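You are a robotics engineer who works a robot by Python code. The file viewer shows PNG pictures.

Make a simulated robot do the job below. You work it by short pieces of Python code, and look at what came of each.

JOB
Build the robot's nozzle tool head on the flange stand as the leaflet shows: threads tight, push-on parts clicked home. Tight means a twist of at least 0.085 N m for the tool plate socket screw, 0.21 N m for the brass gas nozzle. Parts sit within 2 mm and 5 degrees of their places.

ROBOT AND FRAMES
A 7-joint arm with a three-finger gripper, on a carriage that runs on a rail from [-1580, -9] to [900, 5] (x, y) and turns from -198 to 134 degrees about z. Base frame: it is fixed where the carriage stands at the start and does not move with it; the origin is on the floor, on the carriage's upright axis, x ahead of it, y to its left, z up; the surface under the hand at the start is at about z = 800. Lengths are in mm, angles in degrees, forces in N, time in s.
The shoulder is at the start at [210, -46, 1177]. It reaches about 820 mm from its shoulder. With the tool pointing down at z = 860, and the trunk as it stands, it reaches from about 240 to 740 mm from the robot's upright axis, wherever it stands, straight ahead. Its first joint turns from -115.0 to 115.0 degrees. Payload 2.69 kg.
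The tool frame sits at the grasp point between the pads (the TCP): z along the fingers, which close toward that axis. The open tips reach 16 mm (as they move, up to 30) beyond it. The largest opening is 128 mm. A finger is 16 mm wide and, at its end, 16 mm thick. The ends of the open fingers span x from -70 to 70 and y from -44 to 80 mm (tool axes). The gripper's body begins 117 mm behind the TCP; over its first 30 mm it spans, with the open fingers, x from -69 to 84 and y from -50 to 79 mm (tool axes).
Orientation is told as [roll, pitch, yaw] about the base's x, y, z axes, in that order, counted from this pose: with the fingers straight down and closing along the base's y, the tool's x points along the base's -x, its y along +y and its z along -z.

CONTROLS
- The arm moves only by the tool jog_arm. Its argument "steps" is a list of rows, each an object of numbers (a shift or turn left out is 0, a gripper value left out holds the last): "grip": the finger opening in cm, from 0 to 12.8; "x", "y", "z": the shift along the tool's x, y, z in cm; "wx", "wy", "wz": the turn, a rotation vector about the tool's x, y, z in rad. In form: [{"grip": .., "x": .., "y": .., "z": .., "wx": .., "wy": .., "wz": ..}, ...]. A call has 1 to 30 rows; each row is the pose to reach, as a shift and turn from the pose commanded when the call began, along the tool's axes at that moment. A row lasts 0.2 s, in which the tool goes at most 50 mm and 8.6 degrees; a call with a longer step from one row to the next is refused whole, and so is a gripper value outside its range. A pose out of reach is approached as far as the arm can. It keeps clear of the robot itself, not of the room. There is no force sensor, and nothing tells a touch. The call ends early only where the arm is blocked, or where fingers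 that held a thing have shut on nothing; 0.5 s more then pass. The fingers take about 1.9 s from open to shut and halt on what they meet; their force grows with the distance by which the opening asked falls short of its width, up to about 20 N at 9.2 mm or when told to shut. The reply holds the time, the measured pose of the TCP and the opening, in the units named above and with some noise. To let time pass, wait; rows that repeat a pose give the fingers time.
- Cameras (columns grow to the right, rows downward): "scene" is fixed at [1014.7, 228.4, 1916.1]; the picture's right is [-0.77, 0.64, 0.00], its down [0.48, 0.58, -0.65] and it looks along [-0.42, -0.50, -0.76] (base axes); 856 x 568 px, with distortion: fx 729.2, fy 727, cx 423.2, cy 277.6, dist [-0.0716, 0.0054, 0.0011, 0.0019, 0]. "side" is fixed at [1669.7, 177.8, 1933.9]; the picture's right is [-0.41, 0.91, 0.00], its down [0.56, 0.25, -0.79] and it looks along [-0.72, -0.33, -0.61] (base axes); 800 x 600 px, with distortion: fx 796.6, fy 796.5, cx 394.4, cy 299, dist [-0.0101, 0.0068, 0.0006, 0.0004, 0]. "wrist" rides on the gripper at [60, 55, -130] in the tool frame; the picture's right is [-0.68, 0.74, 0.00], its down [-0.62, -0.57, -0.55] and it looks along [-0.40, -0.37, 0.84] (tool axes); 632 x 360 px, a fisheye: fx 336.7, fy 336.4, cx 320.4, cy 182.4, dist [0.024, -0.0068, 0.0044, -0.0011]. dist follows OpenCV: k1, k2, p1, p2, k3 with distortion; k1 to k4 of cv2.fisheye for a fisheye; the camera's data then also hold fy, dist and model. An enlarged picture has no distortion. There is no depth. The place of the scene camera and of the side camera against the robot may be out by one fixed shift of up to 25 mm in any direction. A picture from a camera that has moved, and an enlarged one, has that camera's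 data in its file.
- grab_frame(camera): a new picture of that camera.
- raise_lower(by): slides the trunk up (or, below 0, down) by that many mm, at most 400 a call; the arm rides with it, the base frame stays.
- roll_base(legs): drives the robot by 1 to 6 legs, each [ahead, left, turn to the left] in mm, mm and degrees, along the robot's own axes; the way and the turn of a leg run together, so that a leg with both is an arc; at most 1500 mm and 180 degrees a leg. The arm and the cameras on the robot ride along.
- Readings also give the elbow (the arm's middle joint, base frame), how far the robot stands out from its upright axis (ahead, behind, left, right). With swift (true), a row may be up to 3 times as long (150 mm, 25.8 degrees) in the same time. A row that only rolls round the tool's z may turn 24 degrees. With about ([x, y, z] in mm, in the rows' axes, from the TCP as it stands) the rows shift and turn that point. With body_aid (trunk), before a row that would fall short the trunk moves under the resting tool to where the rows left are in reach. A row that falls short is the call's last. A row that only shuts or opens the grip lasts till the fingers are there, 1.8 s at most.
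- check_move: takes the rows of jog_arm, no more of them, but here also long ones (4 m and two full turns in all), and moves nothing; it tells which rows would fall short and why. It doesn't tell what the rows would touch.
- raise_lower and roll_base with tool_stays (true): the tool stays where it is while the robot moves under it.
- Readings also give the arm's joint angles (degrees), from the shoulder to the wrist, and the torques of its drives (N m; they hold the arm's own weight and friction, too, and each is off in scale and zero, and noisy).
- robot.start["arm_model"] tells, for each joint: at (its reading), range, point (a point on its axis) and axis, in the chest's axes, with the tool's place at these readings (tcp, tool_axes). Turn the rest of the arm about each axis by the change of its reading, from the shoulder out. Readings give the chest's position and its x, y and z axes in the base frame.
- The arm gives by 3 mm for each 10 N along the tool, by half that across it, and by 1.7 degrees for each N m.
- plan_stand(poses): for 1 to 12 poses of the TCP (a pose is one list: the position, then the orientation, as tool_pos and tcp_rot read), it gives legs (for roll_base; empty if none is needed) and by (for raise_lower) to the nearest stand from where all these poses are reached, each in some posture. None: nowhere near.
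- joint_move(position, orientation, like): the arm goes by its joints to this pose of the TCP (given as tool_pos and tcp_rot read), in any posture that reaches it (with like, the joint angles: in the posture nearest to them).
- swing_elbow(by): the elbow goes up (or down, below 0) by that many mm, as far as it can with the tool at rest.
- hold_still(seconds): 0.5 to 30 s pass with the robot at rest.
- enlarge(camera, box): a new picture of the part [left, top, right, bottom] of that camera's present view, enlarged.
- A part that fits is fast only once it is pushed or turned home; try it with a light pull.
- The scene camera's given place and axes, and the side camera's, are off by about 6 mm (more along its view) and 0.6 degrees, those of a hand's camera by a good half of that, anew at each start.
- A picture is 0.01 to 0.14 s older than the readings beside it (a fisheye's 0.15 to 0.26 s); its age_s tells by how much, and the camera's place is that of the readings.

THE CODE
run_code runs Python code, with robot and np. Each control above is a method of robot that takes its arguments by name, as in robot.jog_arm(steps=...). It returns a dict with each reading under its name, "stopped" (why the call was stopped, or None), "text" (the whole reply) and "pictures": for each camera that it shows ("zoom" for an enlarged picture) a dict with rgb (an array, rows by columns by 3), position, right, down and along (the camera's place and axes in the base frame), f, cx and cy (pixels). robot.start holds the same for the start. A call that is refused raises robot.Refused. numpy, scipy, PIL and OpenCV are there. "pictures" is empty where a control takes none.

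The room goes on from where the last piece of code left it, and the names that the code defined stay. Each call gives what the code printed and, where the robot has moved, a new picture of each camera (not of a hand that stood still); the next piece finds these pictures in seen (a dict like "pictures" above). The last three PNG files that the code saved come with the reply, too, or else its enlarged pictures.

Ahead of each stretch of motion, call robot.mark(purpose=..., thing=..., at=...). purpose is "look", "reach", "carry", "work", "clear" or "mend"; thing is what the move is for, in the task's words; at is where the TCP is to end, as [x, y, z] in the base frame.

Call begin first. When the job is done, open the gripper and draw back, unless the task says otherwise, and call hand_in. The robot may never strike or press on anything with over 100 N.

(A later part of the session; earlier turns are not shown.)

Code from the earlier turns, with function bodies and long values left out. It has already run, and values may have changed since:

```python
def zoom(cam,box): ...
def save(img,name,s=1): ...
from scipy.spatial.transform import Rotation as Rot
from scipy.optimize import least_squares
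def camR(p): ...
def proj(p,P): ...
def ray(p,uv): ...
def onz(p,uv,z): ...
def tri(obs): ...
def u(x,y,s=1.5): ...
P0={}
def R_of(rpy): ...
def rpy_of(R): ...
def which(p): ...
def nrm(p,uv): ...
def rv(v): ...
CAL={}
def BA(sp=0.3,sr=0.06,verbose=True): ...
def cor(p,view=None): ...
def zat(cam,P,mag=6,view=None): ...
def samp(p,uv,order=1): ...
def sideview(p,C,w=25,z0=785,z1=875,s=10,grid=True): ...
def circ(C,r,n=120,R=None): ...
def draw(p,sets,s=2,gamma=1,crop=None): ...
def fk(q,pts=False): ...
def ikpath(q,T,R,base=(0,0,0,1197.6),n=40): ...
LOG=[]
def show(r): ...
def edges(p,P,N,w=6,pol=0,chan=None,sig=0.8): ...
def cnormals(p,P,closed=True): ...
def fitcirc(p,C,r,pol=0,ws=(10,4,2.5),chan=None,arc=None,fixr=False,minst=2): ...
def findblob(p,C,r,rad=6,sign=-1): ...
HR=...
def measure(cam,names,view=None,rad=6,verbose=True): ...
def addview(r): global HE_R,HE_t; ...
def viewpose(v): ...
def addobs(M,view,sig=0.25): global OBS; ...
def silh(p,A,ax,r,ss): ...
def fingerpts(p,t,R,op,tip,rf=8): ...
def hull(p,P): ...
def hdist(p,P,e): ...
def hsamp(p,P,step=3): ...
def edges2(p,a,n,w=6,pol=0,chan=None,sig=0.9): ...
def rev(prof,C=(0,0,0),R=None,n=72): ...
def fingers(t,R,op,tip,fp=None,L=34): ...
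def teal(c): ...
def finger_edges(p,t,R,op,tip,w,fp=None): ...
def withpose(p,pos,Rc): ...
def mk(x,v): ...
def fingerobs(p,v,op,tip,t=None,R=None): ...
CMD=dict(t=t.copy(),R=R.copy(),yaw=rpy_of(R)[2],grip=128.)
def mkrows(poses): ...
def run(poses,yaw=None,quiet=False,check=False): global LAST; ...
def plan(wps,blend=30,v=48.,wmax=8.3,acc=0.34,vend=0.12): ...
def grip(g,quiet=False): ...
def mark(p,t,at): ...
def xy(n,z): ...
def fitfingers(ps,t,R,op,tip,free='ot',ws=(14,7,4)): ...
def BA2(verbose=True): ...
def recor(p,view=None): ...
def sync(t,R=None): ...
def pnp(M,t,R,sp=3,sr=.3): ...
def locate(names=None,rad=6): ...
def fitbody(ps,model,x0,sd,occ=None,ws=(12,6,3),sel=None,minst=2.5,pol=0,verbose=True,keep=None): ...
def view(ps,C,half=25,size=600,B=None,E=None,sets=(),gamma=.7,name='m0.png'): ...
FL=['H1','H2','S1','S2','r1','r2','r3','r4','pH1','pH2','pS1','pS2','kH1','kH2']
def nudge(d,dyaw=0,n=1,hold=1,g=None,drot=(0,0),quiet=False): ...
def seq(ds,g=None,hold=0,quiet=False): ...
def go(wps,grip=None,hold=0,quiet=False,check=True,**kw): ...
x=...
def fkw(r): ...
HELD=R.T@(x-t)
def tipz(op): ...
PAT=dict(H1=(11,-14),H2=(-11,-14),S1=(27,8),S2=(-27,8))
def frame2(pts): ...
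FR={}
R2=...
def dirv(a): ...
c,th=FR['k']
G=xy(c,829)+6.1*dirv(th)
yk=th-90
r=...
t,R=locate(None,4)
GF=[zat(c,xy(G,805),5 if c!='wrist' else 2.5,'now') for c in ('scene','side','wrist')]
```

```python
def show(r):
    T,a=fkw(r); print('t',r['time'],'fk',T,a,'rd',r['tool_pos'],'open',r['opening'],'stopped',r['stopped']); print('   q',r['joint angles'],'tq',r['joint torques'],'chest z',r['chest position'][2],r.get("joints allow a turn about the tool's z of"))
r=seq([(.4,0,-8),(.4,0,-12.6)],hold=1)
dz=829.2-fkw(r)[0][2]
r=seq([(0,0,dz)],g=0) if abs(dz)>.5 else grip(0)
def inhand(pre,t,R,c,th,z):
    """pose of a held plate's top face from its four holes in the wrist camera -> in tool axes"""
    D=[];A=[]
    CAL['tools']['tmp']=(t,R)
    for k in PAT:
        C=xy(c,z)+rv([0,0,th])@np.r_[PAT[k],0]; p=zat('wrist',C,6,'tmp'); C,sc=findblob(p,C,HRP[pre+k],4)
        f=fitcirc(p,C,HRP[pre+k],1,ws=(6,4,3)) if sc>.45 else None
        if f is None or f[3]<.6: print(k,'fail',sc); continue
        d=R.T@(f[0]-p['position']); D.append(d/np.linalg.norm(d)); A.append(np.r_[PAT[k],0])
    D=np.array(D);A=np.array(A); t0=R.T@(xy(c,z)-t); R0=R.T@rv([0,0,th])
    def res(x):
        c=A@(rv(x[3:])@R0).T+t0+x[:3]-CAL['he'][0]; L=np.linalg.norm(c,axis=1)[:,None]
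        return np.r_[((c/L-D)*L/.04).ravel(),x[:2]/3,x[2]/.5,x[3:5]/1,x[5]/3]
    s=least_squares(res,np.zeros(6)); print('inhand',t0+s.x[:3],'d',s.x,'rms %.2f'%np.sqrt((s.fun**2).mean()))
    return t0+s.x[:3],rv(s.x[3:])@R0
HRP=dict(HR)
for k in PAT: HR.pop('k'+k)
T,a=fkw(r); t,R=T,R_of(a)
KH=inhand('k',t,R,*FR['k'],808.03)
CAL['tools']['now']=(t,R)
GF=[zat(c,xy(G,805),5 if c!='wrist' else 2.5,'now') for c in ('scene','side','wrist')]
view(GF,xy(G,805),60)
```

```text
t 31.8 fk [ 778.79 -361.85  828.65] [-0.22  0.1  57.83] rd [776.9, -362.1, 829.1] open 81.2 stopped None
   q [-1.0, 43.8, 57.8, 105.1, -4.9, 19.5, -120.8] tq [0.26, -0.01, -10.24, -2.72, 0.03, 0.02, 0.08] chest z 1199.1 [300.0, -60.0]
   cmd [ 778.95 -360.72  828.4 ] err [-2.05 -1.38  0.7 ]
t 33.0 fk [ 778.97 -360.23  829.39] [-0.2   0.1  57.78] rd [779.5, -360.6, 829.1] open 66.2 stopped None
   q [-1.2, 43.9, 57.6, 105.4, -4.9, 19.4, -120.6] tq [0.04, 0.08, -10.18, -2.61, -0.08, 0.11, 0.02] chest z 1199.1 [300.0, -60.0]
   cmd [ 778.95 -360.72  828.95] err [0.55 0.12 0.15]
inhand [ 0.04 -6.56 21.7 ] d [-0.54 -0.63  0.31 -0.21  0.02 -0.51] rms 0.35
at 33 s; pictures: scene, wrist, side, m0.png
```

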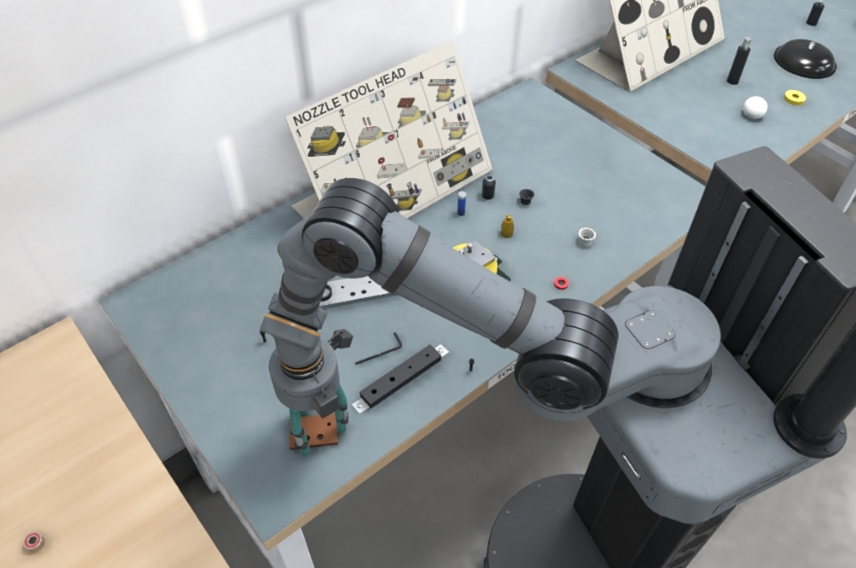

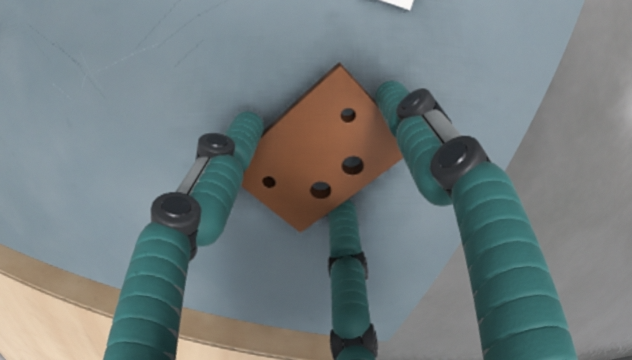

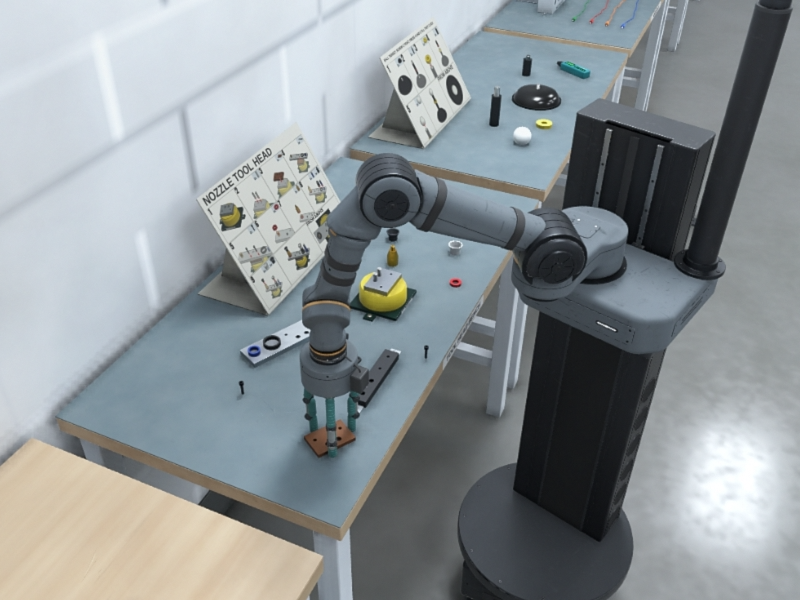

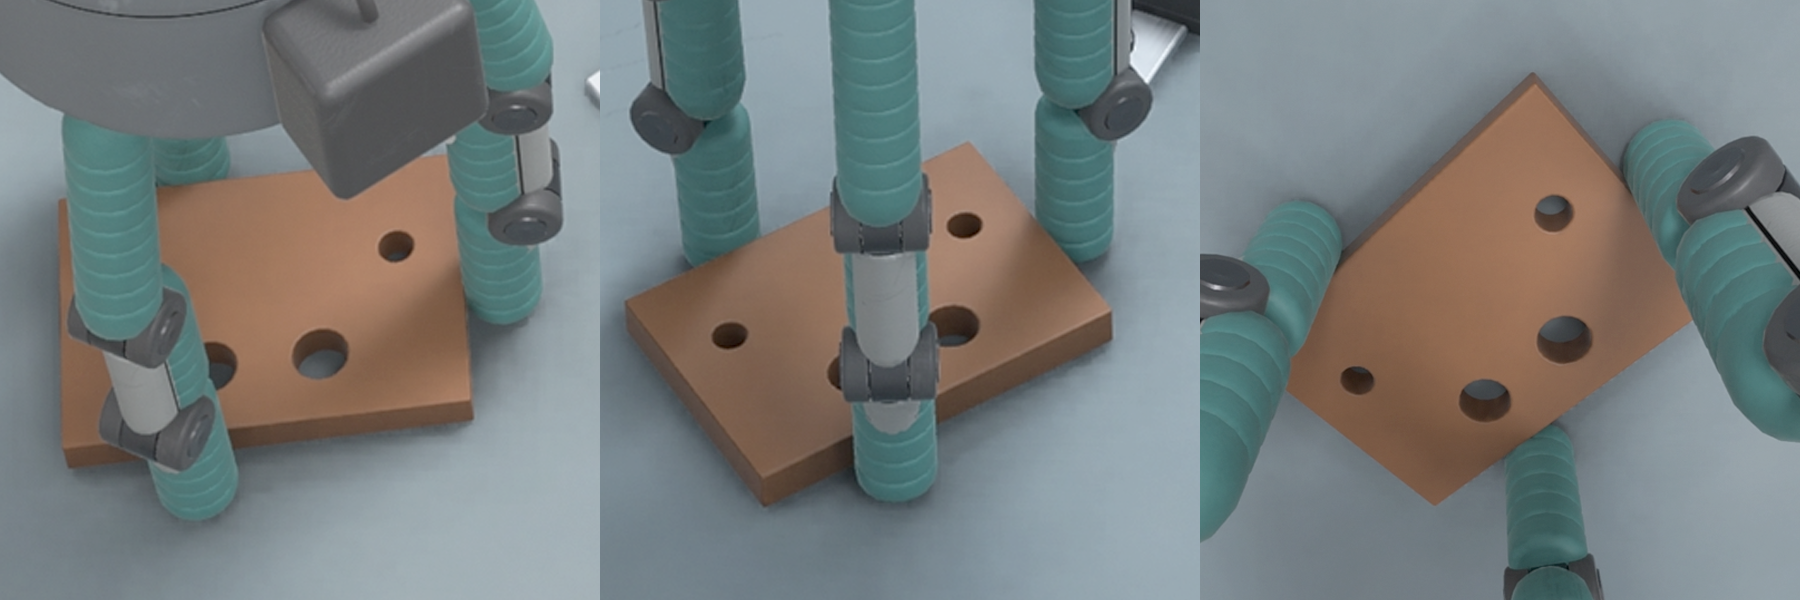

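```python
ZF=859.15
def place_pose(H,ztop):
    c,th=FR['']; Rt=rv([0,0,th])@H[1].T; a=rpy_of(Rt); Rl=R_of([0,0,a[2]])
    return xy(c,ztop)-Rl@H[0],a
G,a=place_pose(KH,ZF+9.2); print(G,a)
mark('carry','brown spacer plate',G)
r=go([(xy(CMD['t'],900),None,None),(xy(G,950),a[2],None),(G+[0,0,23],a[2],None)],blend=[45,25],hold=3)
HR['noz']=1.45; HR['black']=7.0
def locate(names=None,rad=4,r=None):
    T,a=fkw(r or LAST); t,R=T,R_of(a); CAL['tools']['now']=(t,R); M={}
    for n in names or HR:
        try: p=zat('wrist',P0[n],6,'now')
        except Exception as ex: continue
        C,sc=findblob(p,P0[n],HR[n],rad)
        f=fitcirc(p,C,HR[n],1,ws=(5,3,2.5)) if sc>.75 else None
        if f is not None and f[3]>.9 and f[2]<.08 and abs(f[1]-HR[n])<.5: M[n]=(p,f)
    locate.M=M; print(list(M))
    if M: CAL['tools']['now']=pnp(M,t,R,.6,.08)
    return CAL['tools']['now']
t,R=locate()
def plate_now(H,t,R):
    c=t+R@H[0]; a=Rot.from_matrix(R@H[1]).as_euler('xyz',degrees=True); return c,a
c,a=plate_now(KH,t,R); KH=inhand('k',t,R,c,a[2],c[2]); c,a=plate_now(KH,t,R); print('off',c-xy(FR[''][0],ZF),a-[0,0,FR[''][1]])
GF=[zat(cc,c,6 if cc!='wrist' else 3,'now') for cc in ('scene','side','wrist')]
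view(GF,c-[0,0,10],50,sets=[np.vstack([circ(c+R@KH[1]@np.r_[PAT[k],0],HRP['k'+k],24) for k in PAT]),np.vstack([circ(P0[k]+[0,0,20],4,24) for k in ('H1','H2')])])
```

```text
[ 358.89 -458.2   890.05] [ -0.41   0.08 -90.34]
t 38.3 fk [ 359.43 -456.12  912.51] [  0.23  -0.15 -90.32] rd [357.5, -457.0, 912.2] open 65.7 stopped None
   q [27.9, 76.4, 46.1, 101.9, -9.0, 37.1, -39.2] tq [0.22, 0.12, -10.39, -3.9, -0.04, 0.14, 0.02] chest z 1196.8 [210.0, -140.0]
   cmd [ 358.89 -458.2   913.05] err [-1.39  1.2  -0.85]
['pH1', 'pH2', 'pS1', 'pS2', 'noz', 'black']
pnp [ 358.85 -456.65  912.85] [  0.16  -0.24 -90.36] n 6 rms 0.55 sd [0.19 0.08 0.1  0.05 0.03 0.03]
inhand [ 0.07 -6.82 21.85] d [ 0.03 -0.26  0.16  0.11  0.13  0.27] rms 0.63
off [-0.24  1.5  31.83] [ 0.13  0.11 -0.29]
at 38 s; pictures: scene, wrist, side, m0.png
```

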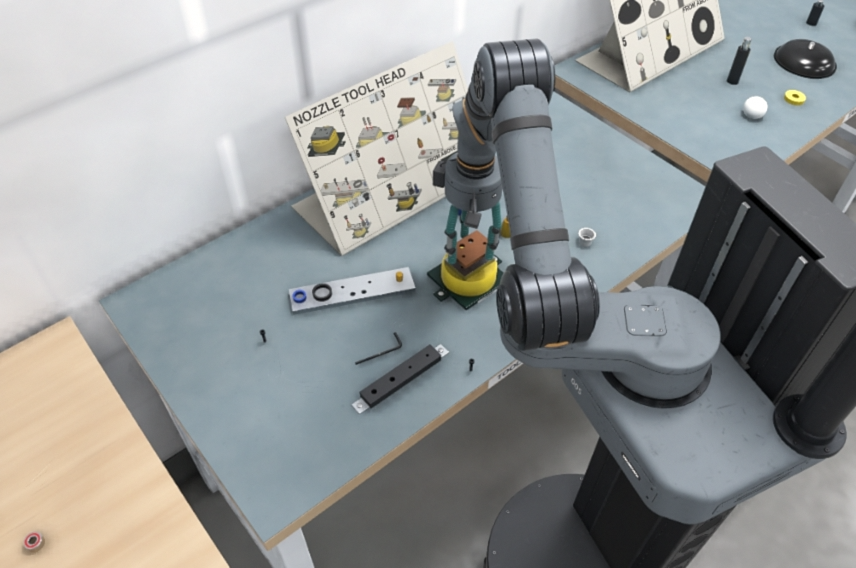

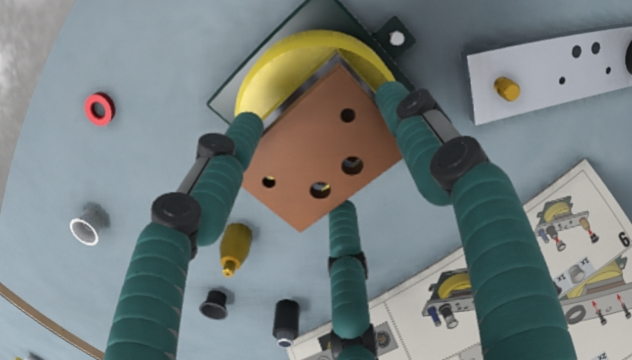

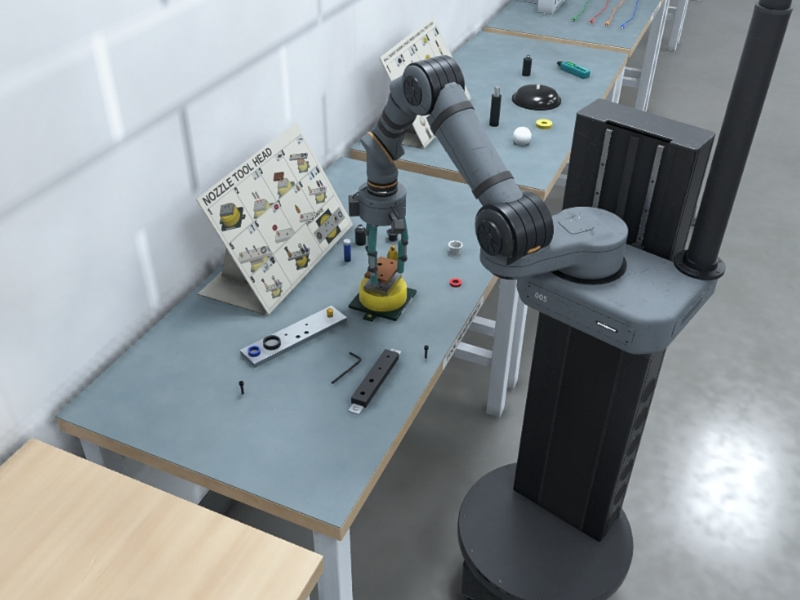

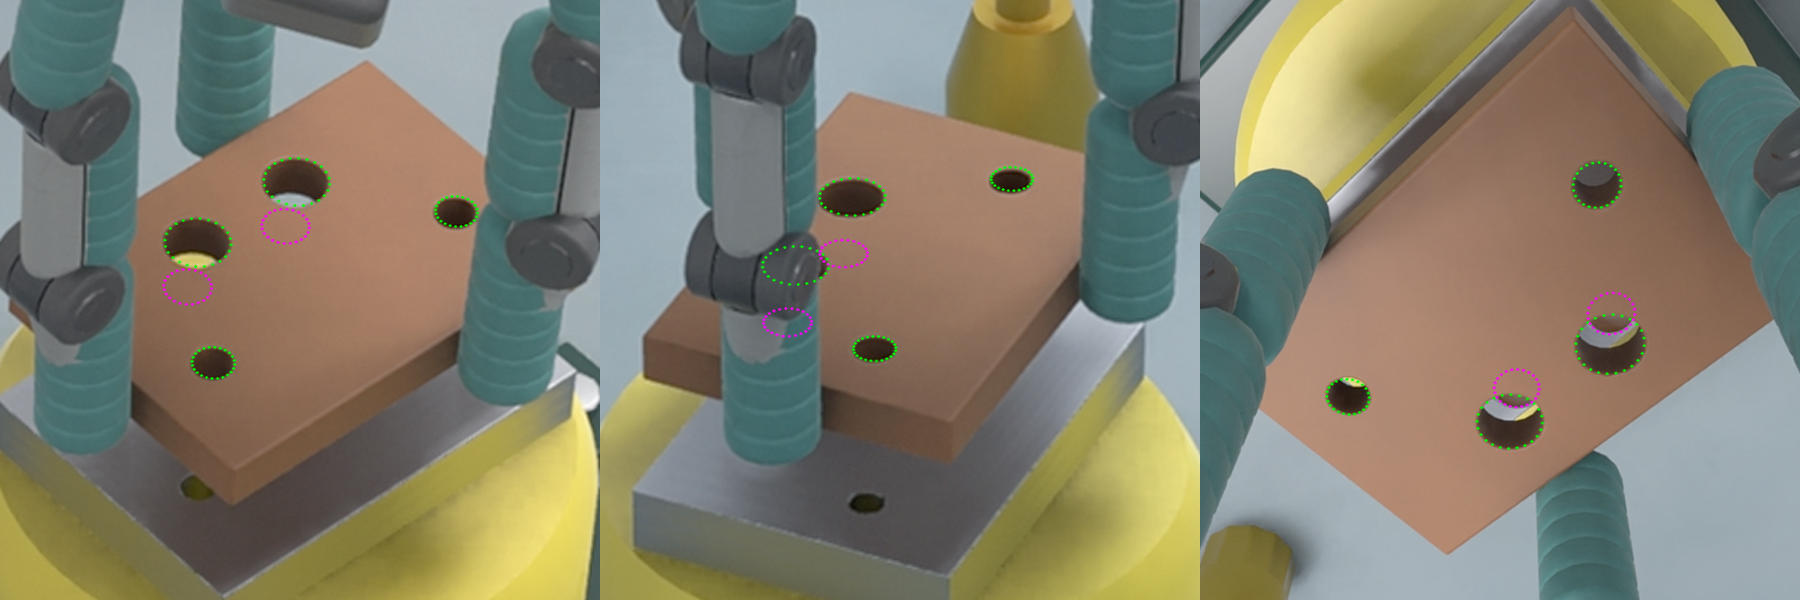

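```python
CMD['R']=rv([-.23,-.1,0])@CMD['R']; CMD['t']+=[0,.7,0]
r=nudge([.2,-1.55,-2.4],dyaw=.29,n=2,hold=3,drot=(.1,0))
t,R=locate(); c,a=plate_now(KH,t,R); print('off',c-xy(FR[''][0],ZF),a-[0,0,FR[''][1]])
save(np.zeros((8,8,3)),'m0.png')
```

```text
t 39.4 fk [ 360.26 -458.64  910.53] [  0.23  -0.16 -90.22] rd [357.1, -459.8, 910.1] open 65.7 stopped None
   q [28.0, 76.0, 46.6, 101.4, -9.0, 37.1, -39.0] tq [0.16, 0.08, -10.17, -3.48, 0.02, 0.08, 0.03] chest z 1196.8 [210.0, -140.0]
   cmd [ 359.09 -459.05  910.65] err [-1.99 -0.75 -0.55]
['pH1', 'pH2', 'pS1', 'pS2', 'noz', 'black']
pnp [ 359.47 -459.32  910.5 ] [  0.15  -0.25 -90.33] n 6 rms 0.65 sd [0.19 0.08 0.1  0.05 0.03 0.03]
off [ 0.37 -1.18 29.48] [ 0.12  0.12 -0.25]
at 39 s; pictures: scene, wrist, side, m0.png
```

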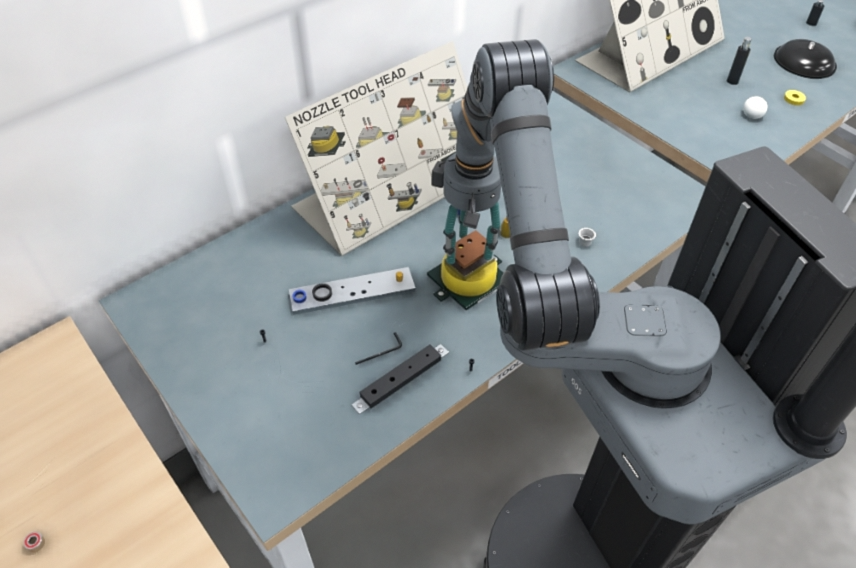

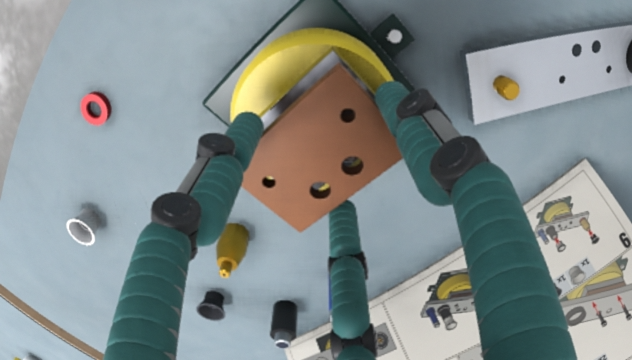

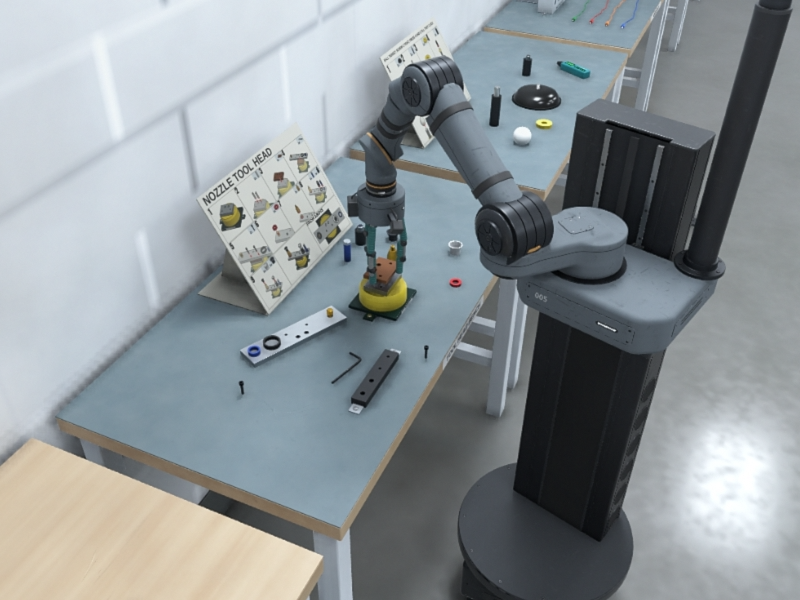

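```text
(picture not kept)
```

```python
r=seq([(-.3,1.1,0),(-.3,1.1,-1),(-.3,1.1,-2.5),(-.3,1.1,-4)],hold=3)
t,R=locate(); c,a=plate_now(KH,t,R); KH=inhand('k',t,R,c,a[2],c[2]); c,a=plate_now(KH,t,R); print('off',c-xy(FR[''][0],ZF),a-[0,0,FR[''][1]])
GF=[zat(cc,c,6 if cc!='wrist' else 3,'now') for cc in ('scene','side','wrist')]
view(GF,c-[0,0,10],50)
```

```text
t 40.9 fk [ 357.45 -459.02  907.69] [  0.15  -0.26 -90.26] rd [355.9, -459.4, 907.8] open 65.7 stopped None
   q [28.2, 76.1, 47.1, 101.2, -8.9, 36.6, -39.1] tq [0.14, 0.39, -10.67, -3.28, -0.01, 0.03, 0.04] chest z 1196.8 [210.0, -140.0]
   cmd [ 358.79 -457.95  906.65] err [-2.89 -1.45  1.15]
['pH1', 'pH2', 'pS1', 'pS2', 'noz', 'black']
pnp [ 357.63 -459.32  907.04] [  0.15  -0.26 -90.33] n 6 rms 0.46 sd [0.16 0.07 0.08 0.04 0.03 0.03]
H1 fail 0.5235963
H2 fail 0.59696406
inhand [ 0.07 -6.81 21.83] d [-0.    0.02 -0.03  0.11  0.01 -0.05] rms 0.04
off [-1.45 -1.19 26.04] [ 0.02  0.11 -0.21]
at 41 s; pictures: scene, wrist, side, m0.png
```

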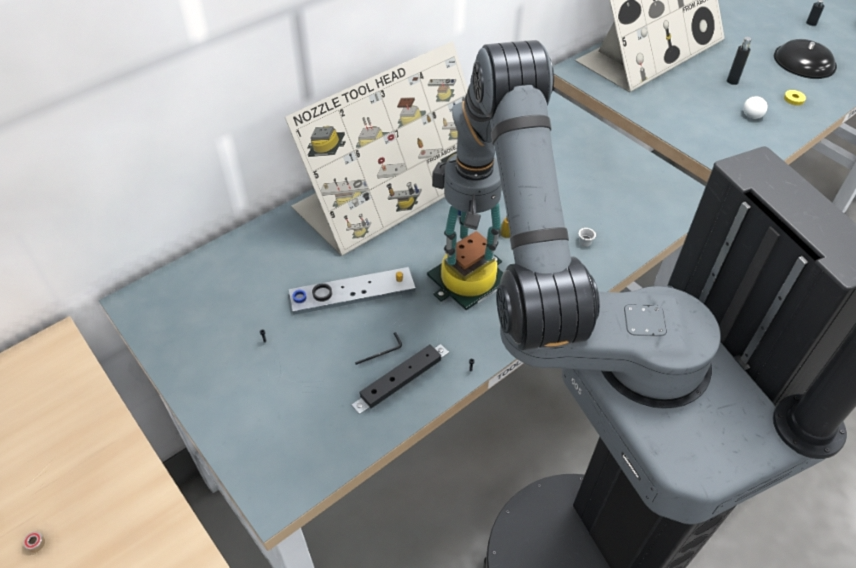

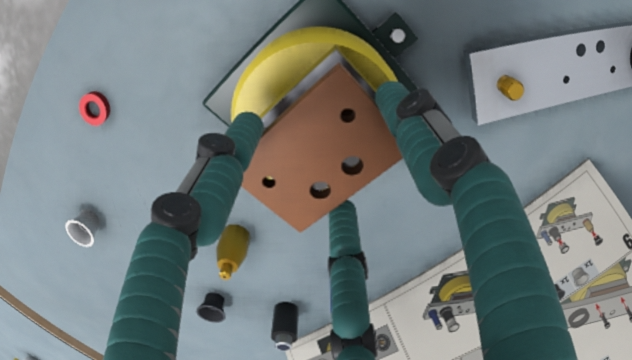

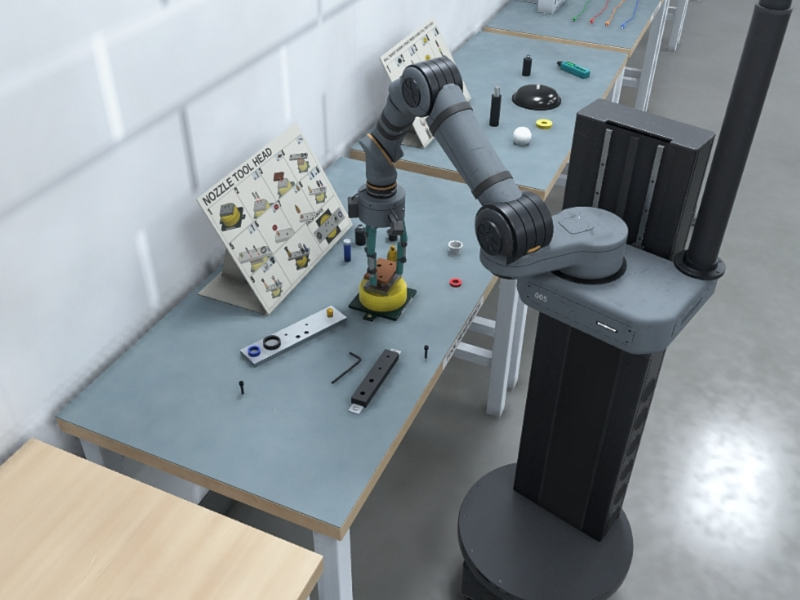

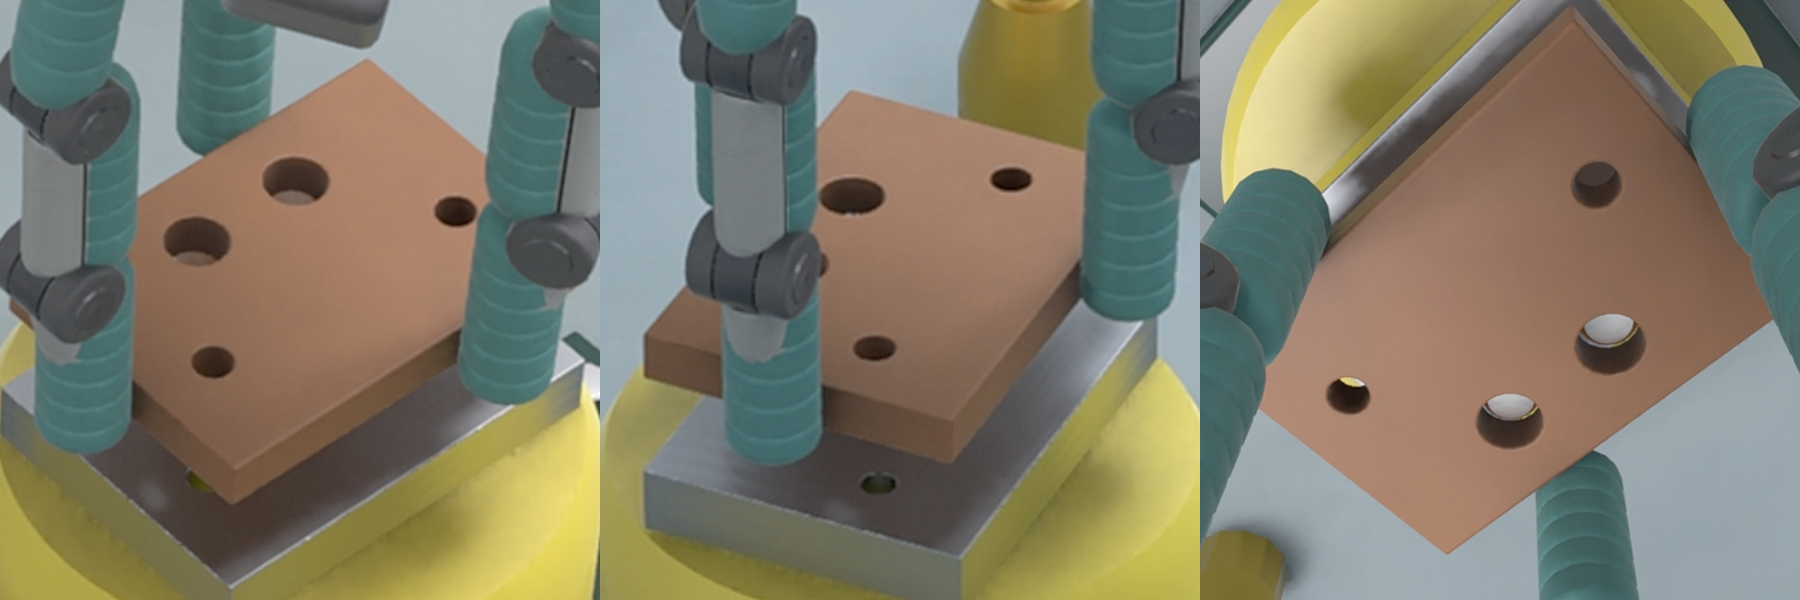

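```python
r=seq([(.2,.1,-3),(.2,.1,-8),(.2,.1,-13),(.2,.1,-15.3)],hold=3)
def pstate(H):
    t,R=locate(); c,a=plate_now(H,t,R); o=c-xy(FR[''][0],ZF); print('off',o,a-[0,0,FR[''][1]],'err',t-CMD['t']); return t,R,o,a[2]-FR[''][1]
t,R,o,da=pstate(KH)
save(np.zeros((8,8,3)),'m0.png')
```

```text
t 42.4 fk [ 359.44 -458.76  891.6 ] [  0.18  -0.2  -90.22] rd [358.0, -459.8, 890.6] open 65.7 stopped None
   q [27.8, 76.3, 49.6, 100.9, -8.2, 34.1, -38.3] tq [0.14, 0.0, -10.69, -3.83, 0.0, 0.0, 0.05] chest z 1196.8 [210.0, -140.0]
   cmd [ 358.99 -457.85  891.35] err [-0.99 -1.95 -0.75]
['pH1', 'pH2', 'pS1', 'pS2', 'noz', 'black']
pnp [ 359.05 -458.86  891.16] [  0.18  -0.24 -90.34] n 6 rms 0.52 sd [0.17 0.06 0.08 0.04 0.03 0.03]
off [-0.02 -0.71 10.16] [ 0.04  0.08 -0.21] err [ 0.06 -1.   -0.19]
at 42 s; pictures: scene, wrist, side, m0.png
```

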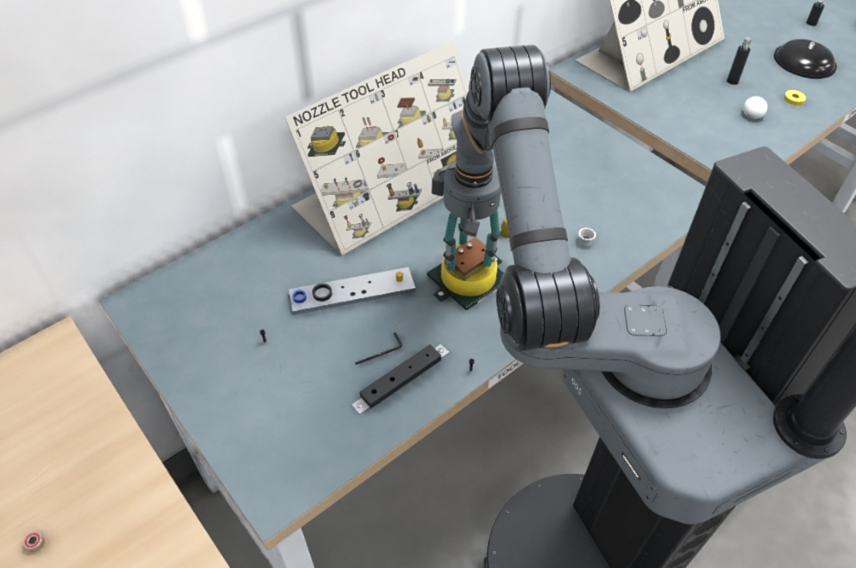

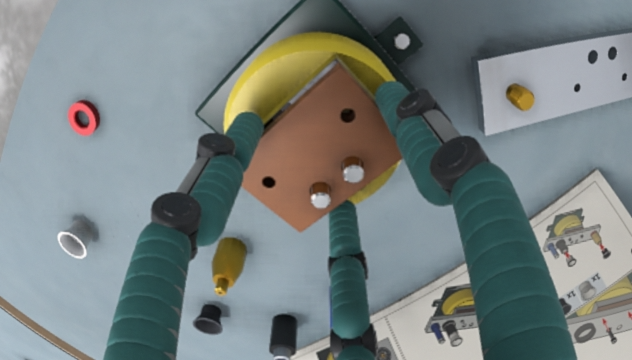

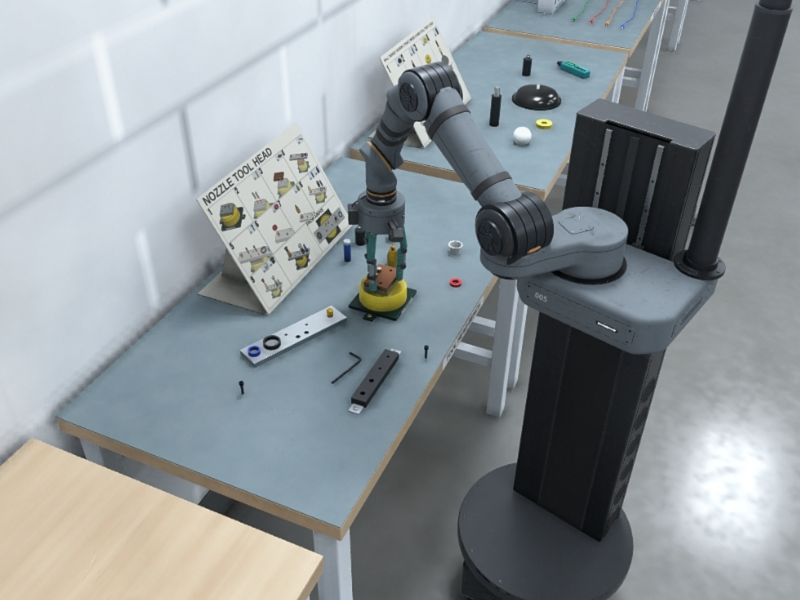

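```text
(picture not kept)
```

```python
r=nudge([0,.65,-.5],dyaw=.2,hold=3)
t,R,o,da=pstate(KH)
def plate_fixed(pre,c,th,z,keys=PAT,verbose=True):
    out={}
    for k in keys:
        C=xy(c,z)+rv([0,0,th])@np.r_[PAT[k],0]
        for cam in ('scene','side'):
            p=zat(cam,C,6); C2,sc=findblob(p,C,HRP[pre+k],3); f=fitcirc(p,C2,HRP[pre+k],1,ws=(4,3,2.5)) if sc>.7 else None
            if f is not None and f[3]>.85: out[k,cam]=f[0]; print(k,cam,(f[0]-P0[k])[:2],'r %.2f %.3f'%f[1:3])
    return out
plate_fixed('k',*FR[''],ZF+o[2],['S1','S2'])
save(np.zeros((8,8,3)),'m0.png')
```

```text
t 43.3 fk [ 359.71 -457.24  891.93] [  0.16  -0.26 -89.76] rd [359.0, -456.9, 889.9] open 65.7 stopped None
   q [27.6, 76.6, 49.4, 101.3, -8.1, 33.8, -38.8] tq [0.0, 0.0, -9.67, -3.51, -0.05, 0.13, 0.03] chest z 1196.8 [210.0, -140.0]
   cmd [ 358.99 -457.2   890.85] err [ 0.01  0.3  -0.95]
['pH1', 'pH2', 'pS1', 'pS2', 'noz', 'black']
pnp [ 359.46 -457.    891.13] [  0.16  -0.33 -89.83] n 6 rms 0.58 sd [0.17 0.06 0.09 0.05 0.03 0.03]
off [ 0.38  1.05 10.14] [-0.06  0.1   0.29] err [0.47 0.2  0.29]
S1 scene [0.28 0.97] r 3.52 0.038
S1 side [0.1  0.88] r 3.48 0.038
S2 scene [0.58 0.88] r 3.52 0.023
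S2 side [0.59 0.69] r 3.49 0.024
at 43 s; pictures: scene, wrist, side, m0.png
```

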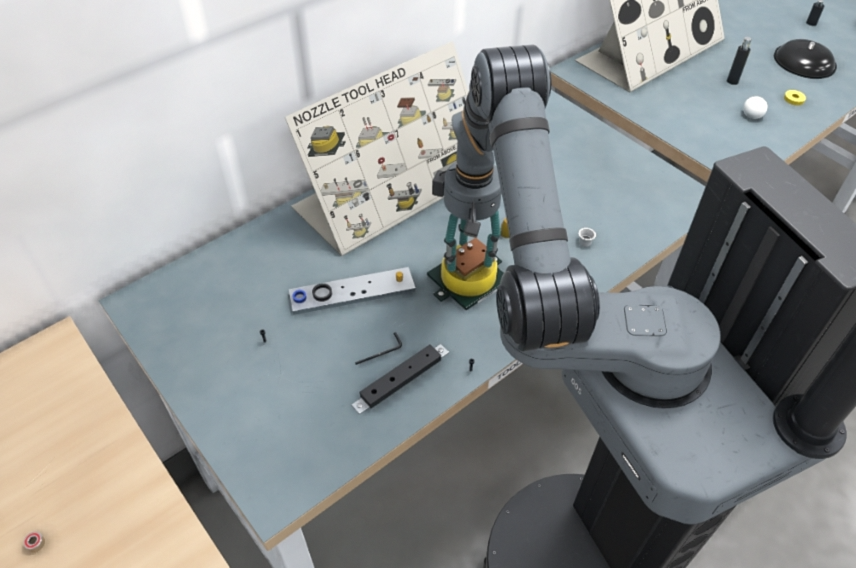

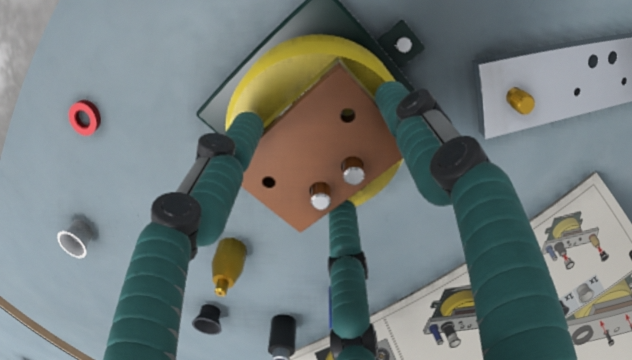

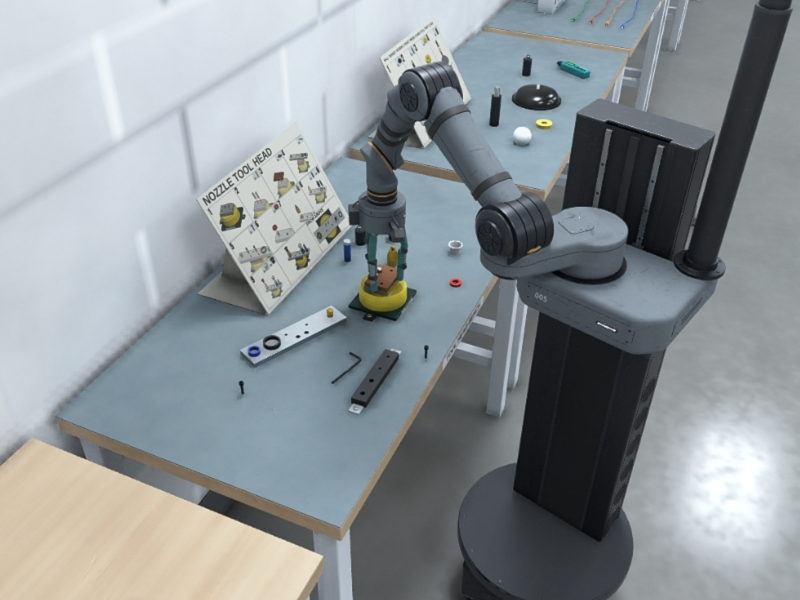

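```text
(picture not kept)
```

```python
r=nudge([0,-.65,0],hold=3)
t,R,o,da=pstate(KH)
save(np.zeros((8,8,3)),'m0.png')
```

```text
t 44.2 fk [ 359.18 -457.57  891.51] [  0.12  -0.23 -89.77] rd [359.8, -457.5, 890.3] open 65.7 stopped None
   q [27.7, 76.5, 49.5, 101.2, -8.2, 33.8, -38.7] tq [0.32, -0.03, -10.23, -3.19, 0.08, 0.23, 0.04] chest z 1196.8 [210.0, -140.0]
   cmd [ 358.99 -457.85  890.85] err [ 0.81  0.35 -0.55]
['pH1', 'pH2', 'pS1', 'pS2', 'noz', 'black']
pnp [ 359.66 -457.71  890.86] [  0.14  -0.21 -89.84] n 6 rms 0.45 sd [0.17 0.06 0.08 0.04 0.03 0.03]
off [0.58 0.38 9.86] [0.07 0.12 0.28] err [0.67 0.14 0.01]
at 44 s; pictures: scene, wrist, side, m0.png
```

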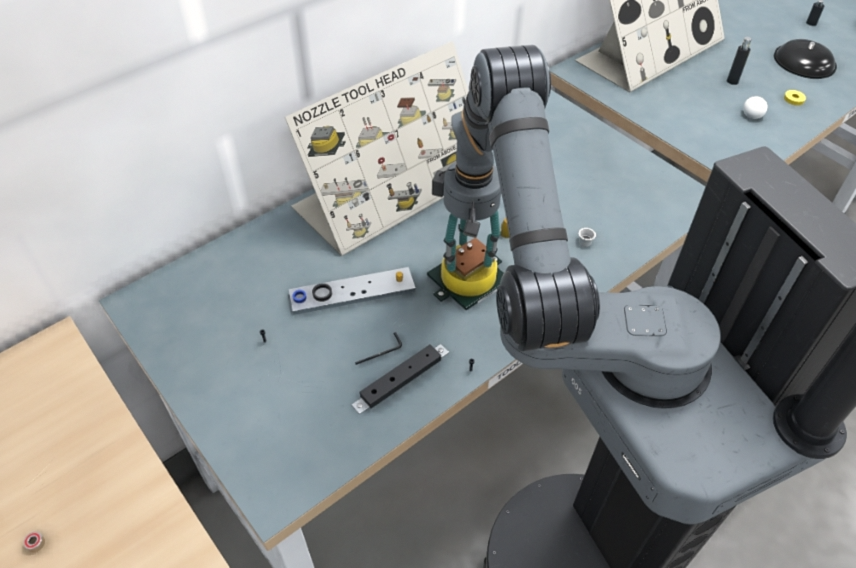

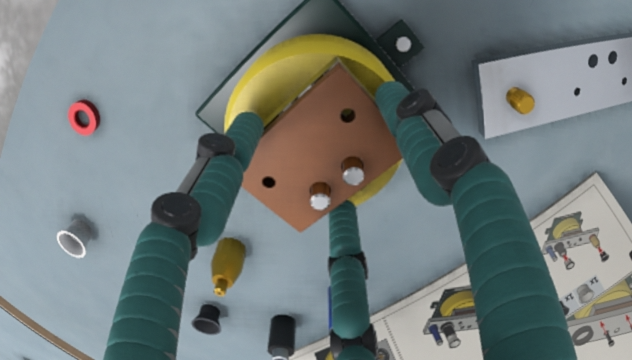

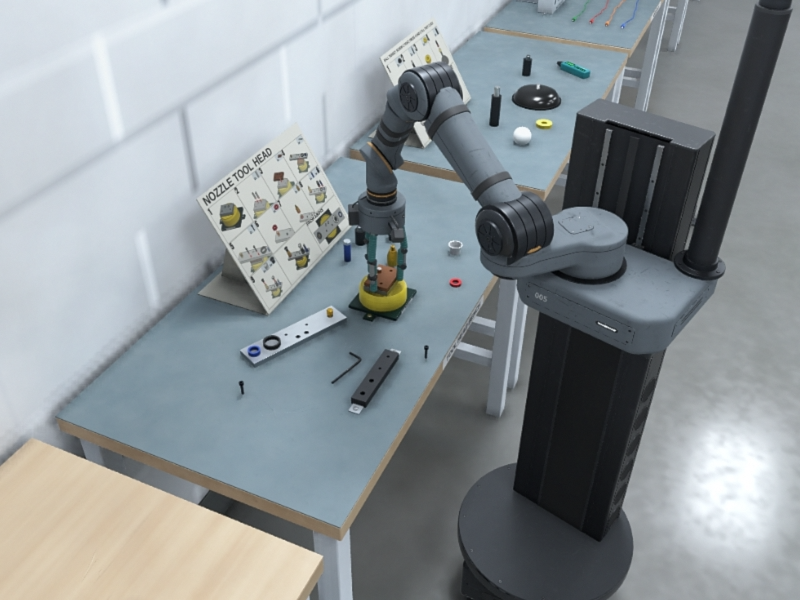

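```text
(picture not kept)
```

```python
r=nudge([-.45,-.2,-.6],hold=3)
t,R,o,da=pstate(KH)
plate_fixed('k',*FR[''],ZF+o[2],['S1','S2'])
save(np.zeros((8,8,3)),'m0.png')
```

```text
t 45.1 fk [ 359.45 -457.71  890.67] [  0.27  -0.12 -89.86] rd [358.8, -460.3, 891.4] open 65.7 stopped None
   q [27.8, 76.4, 49.7, 101.0, -8.1, 34.0, -38.8] tq [-0.31, 0.53, -10.44, -3.26, -0.01, 0.04, 0.07] chest z 1196.8 [210.0, -140.0]
   cmd [ 358.54 -458.05  890.25] err [ 0.26 -2.25  1.15]
['pH1', 'pH2', 'pS1', 'pS2', 'noz', 'black']
pnp [ 359.19 -458.58  890.51] [  0.18  -0.19 -89.83] n 6 rms 0.61 sd [0.18 0.07 0.09 0.05 0.03 0.03]
off [ 0.12 -0.48  9.51] [0.08 0.08 0.29] err [ 0.65 -0.53  0.26]
S1 scene [-0.07 -0.45] r 3.52 0.039
S1 side [-0.31 -0.56] r 3.49 0.037
S2 scene [ 0.07 -0.73] r 3.52 0.016
S2 side [ 0.13 -0.76] r 3.48 0.025
at 45 s; pictures: scene, wrist, side, m0.png
```

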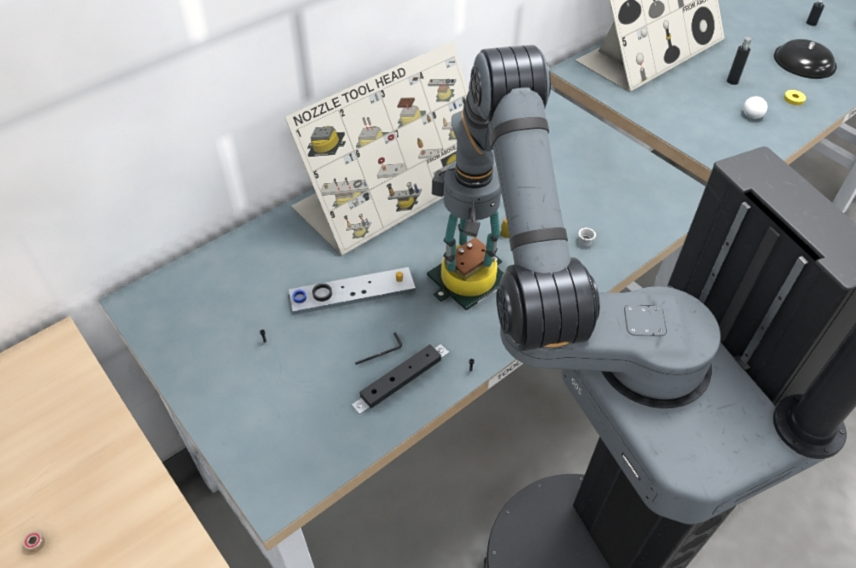

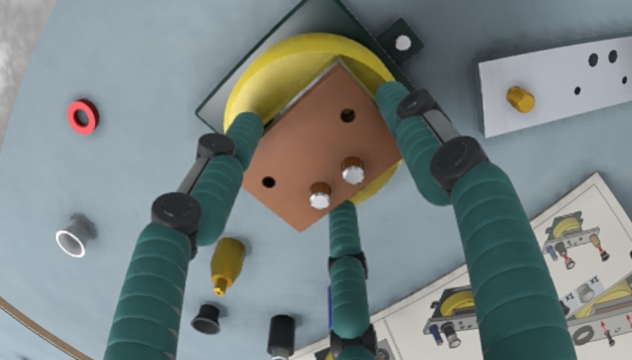

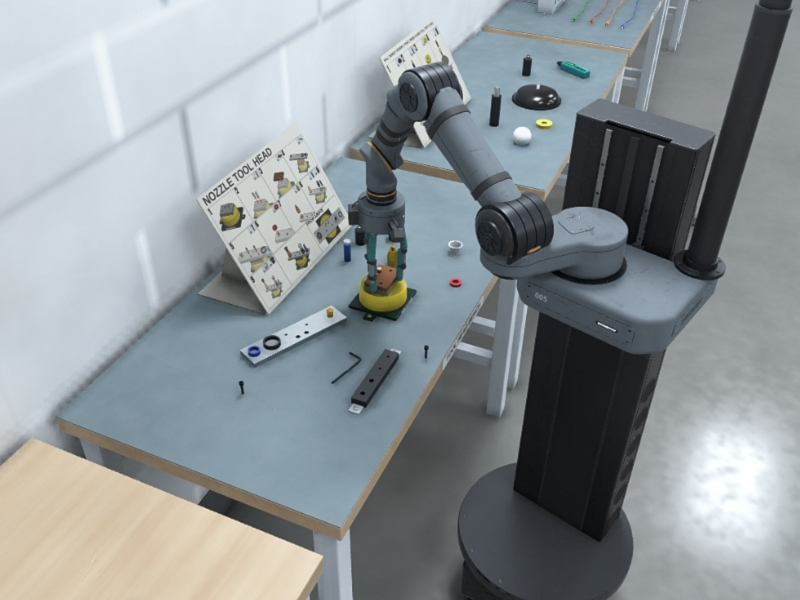

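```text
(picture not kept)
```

```python
r=nudge([0,.45,-.1],hold=3)
t,R,o,da=pstate(KH)
save(np.zeros((8,8,3)),'m0.png')
```

```text
t 46.0 fk [ 358.8  -457.22  890.84] [  0.15  -0.24 -89.81] rd [358.8, -457.8, 890.0] open 65.7 stopped None
   q [27.7, 76.6, 49.6, 101.2, -8.1, 33.7, -38.8] tq [0.02, 0.24, -10.11, -3.52, 0.0, 0.11, 0.01] chest z 1196.8 [210.0, -140.0]
   cmd [ 358.54 -457.6   890.15] err [ 0.26 -0.2  -0.15]
['pH1', 'pH2', 'pS1', 'pS2', 'noz', 'black']
pnp [ 358.86 -457.1   890.36] [  0.17  -0.29 -89.84] n 6 rms 0.29 sd [0.16 0.06 0.09 0.04 0.03 0.03]
off [-0.21  0.96  9.37] [-0.02  0.09  0.29] err [0.32 0.5  0.22]
at 46 s; pictures: scene, wrist, side, m0.png
```

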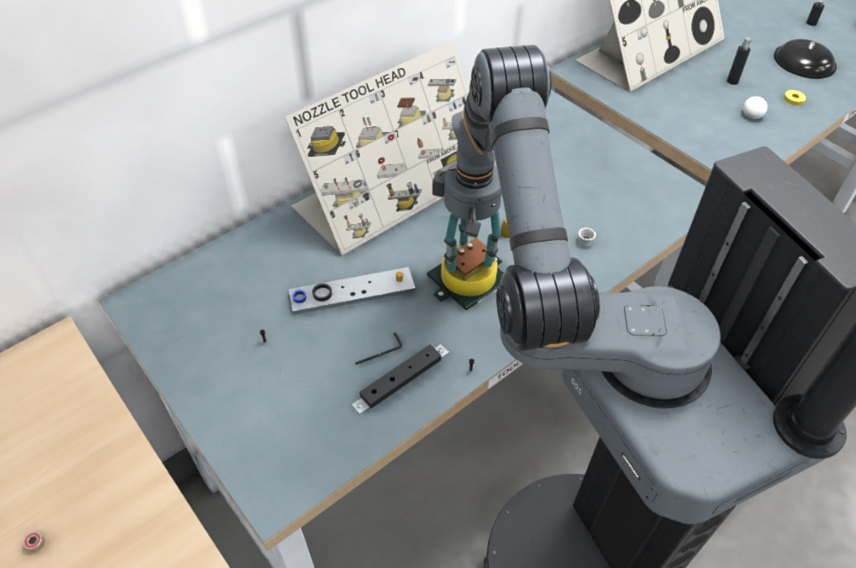

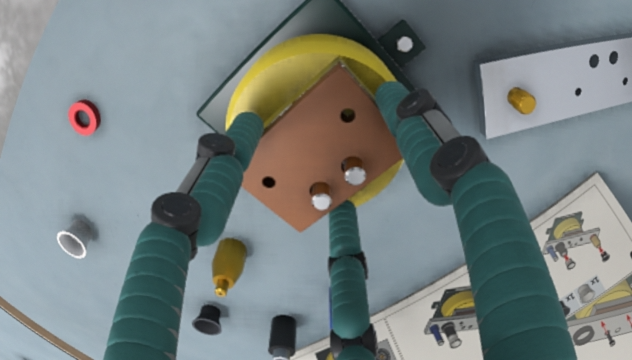

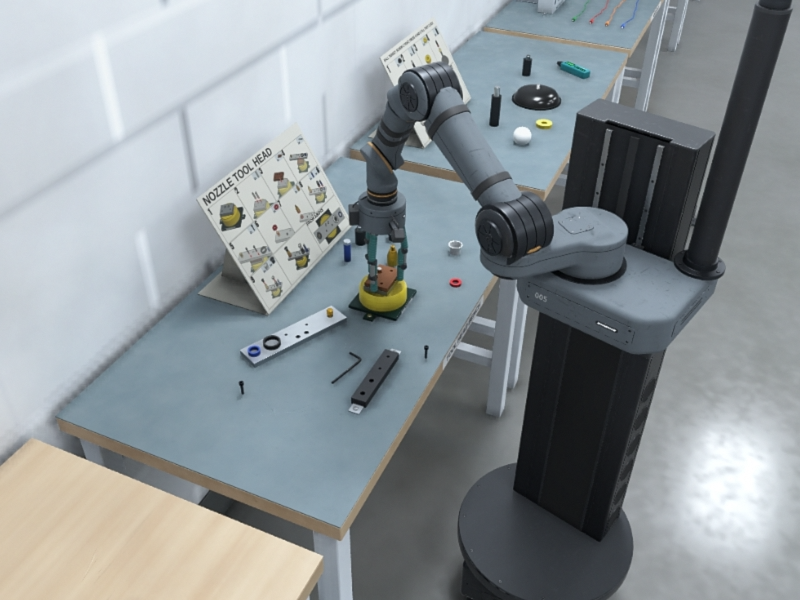

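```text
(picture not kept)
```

```python
for tgt in ([358.75,-457.95,890.0],[358.7,-457.9,889.4]):
    r=nudge(np.array(tgt)-CMD['t'],hold=3,quiet=True)
    t,R,o,da=pstate(KH)
    if np.hypot(o[0],o[1]-.12)<.6: break
plate_fixed('k',*FR[''],ZF+o[2],['S1','S2'])
save(np.zeros((8,8,3)),'m0.png')
```

```text
['pH1', 'pH2', 'pS1', 'pS2', 'noz', 'black']
pnp [ 358.44 -458.03  890.3 ] [  0.14  -0.18 -89.83] n 6 rms 0.37 sd [0.16 0.06 0.08 0.04 0.03 0.03]
off [-0.65  0.08  9.3 ] [0.09 0.13 0.3 ] err [-0.31 -0.08  0.3 ]
['pH1', 'pH2', 'pS1', 'pS2', 'noz', 'black']
pnp [ 358.42 -458.03  890.32] [  0.14  -0.2  -89.84] n 6 rms 0.37 sd [0.16 0.06 0.08 0.04 0.03 0.03]
off [-0.66  0.07  9.33] [0.07 0.12 0.29] err [-0.28 -0.13  0.92]
S1 scene [-0.88  0.07] r 3.52 0.034
S1 side [-1.08  0.01] r 3.48 0.031
S2 scene [-0.61 -0.08] r 3.53 0.023
S2 side [-0.57 -0.23] r 3.46 0.030
at 48 s; pictures: scene, wrist, side, m0.png
```

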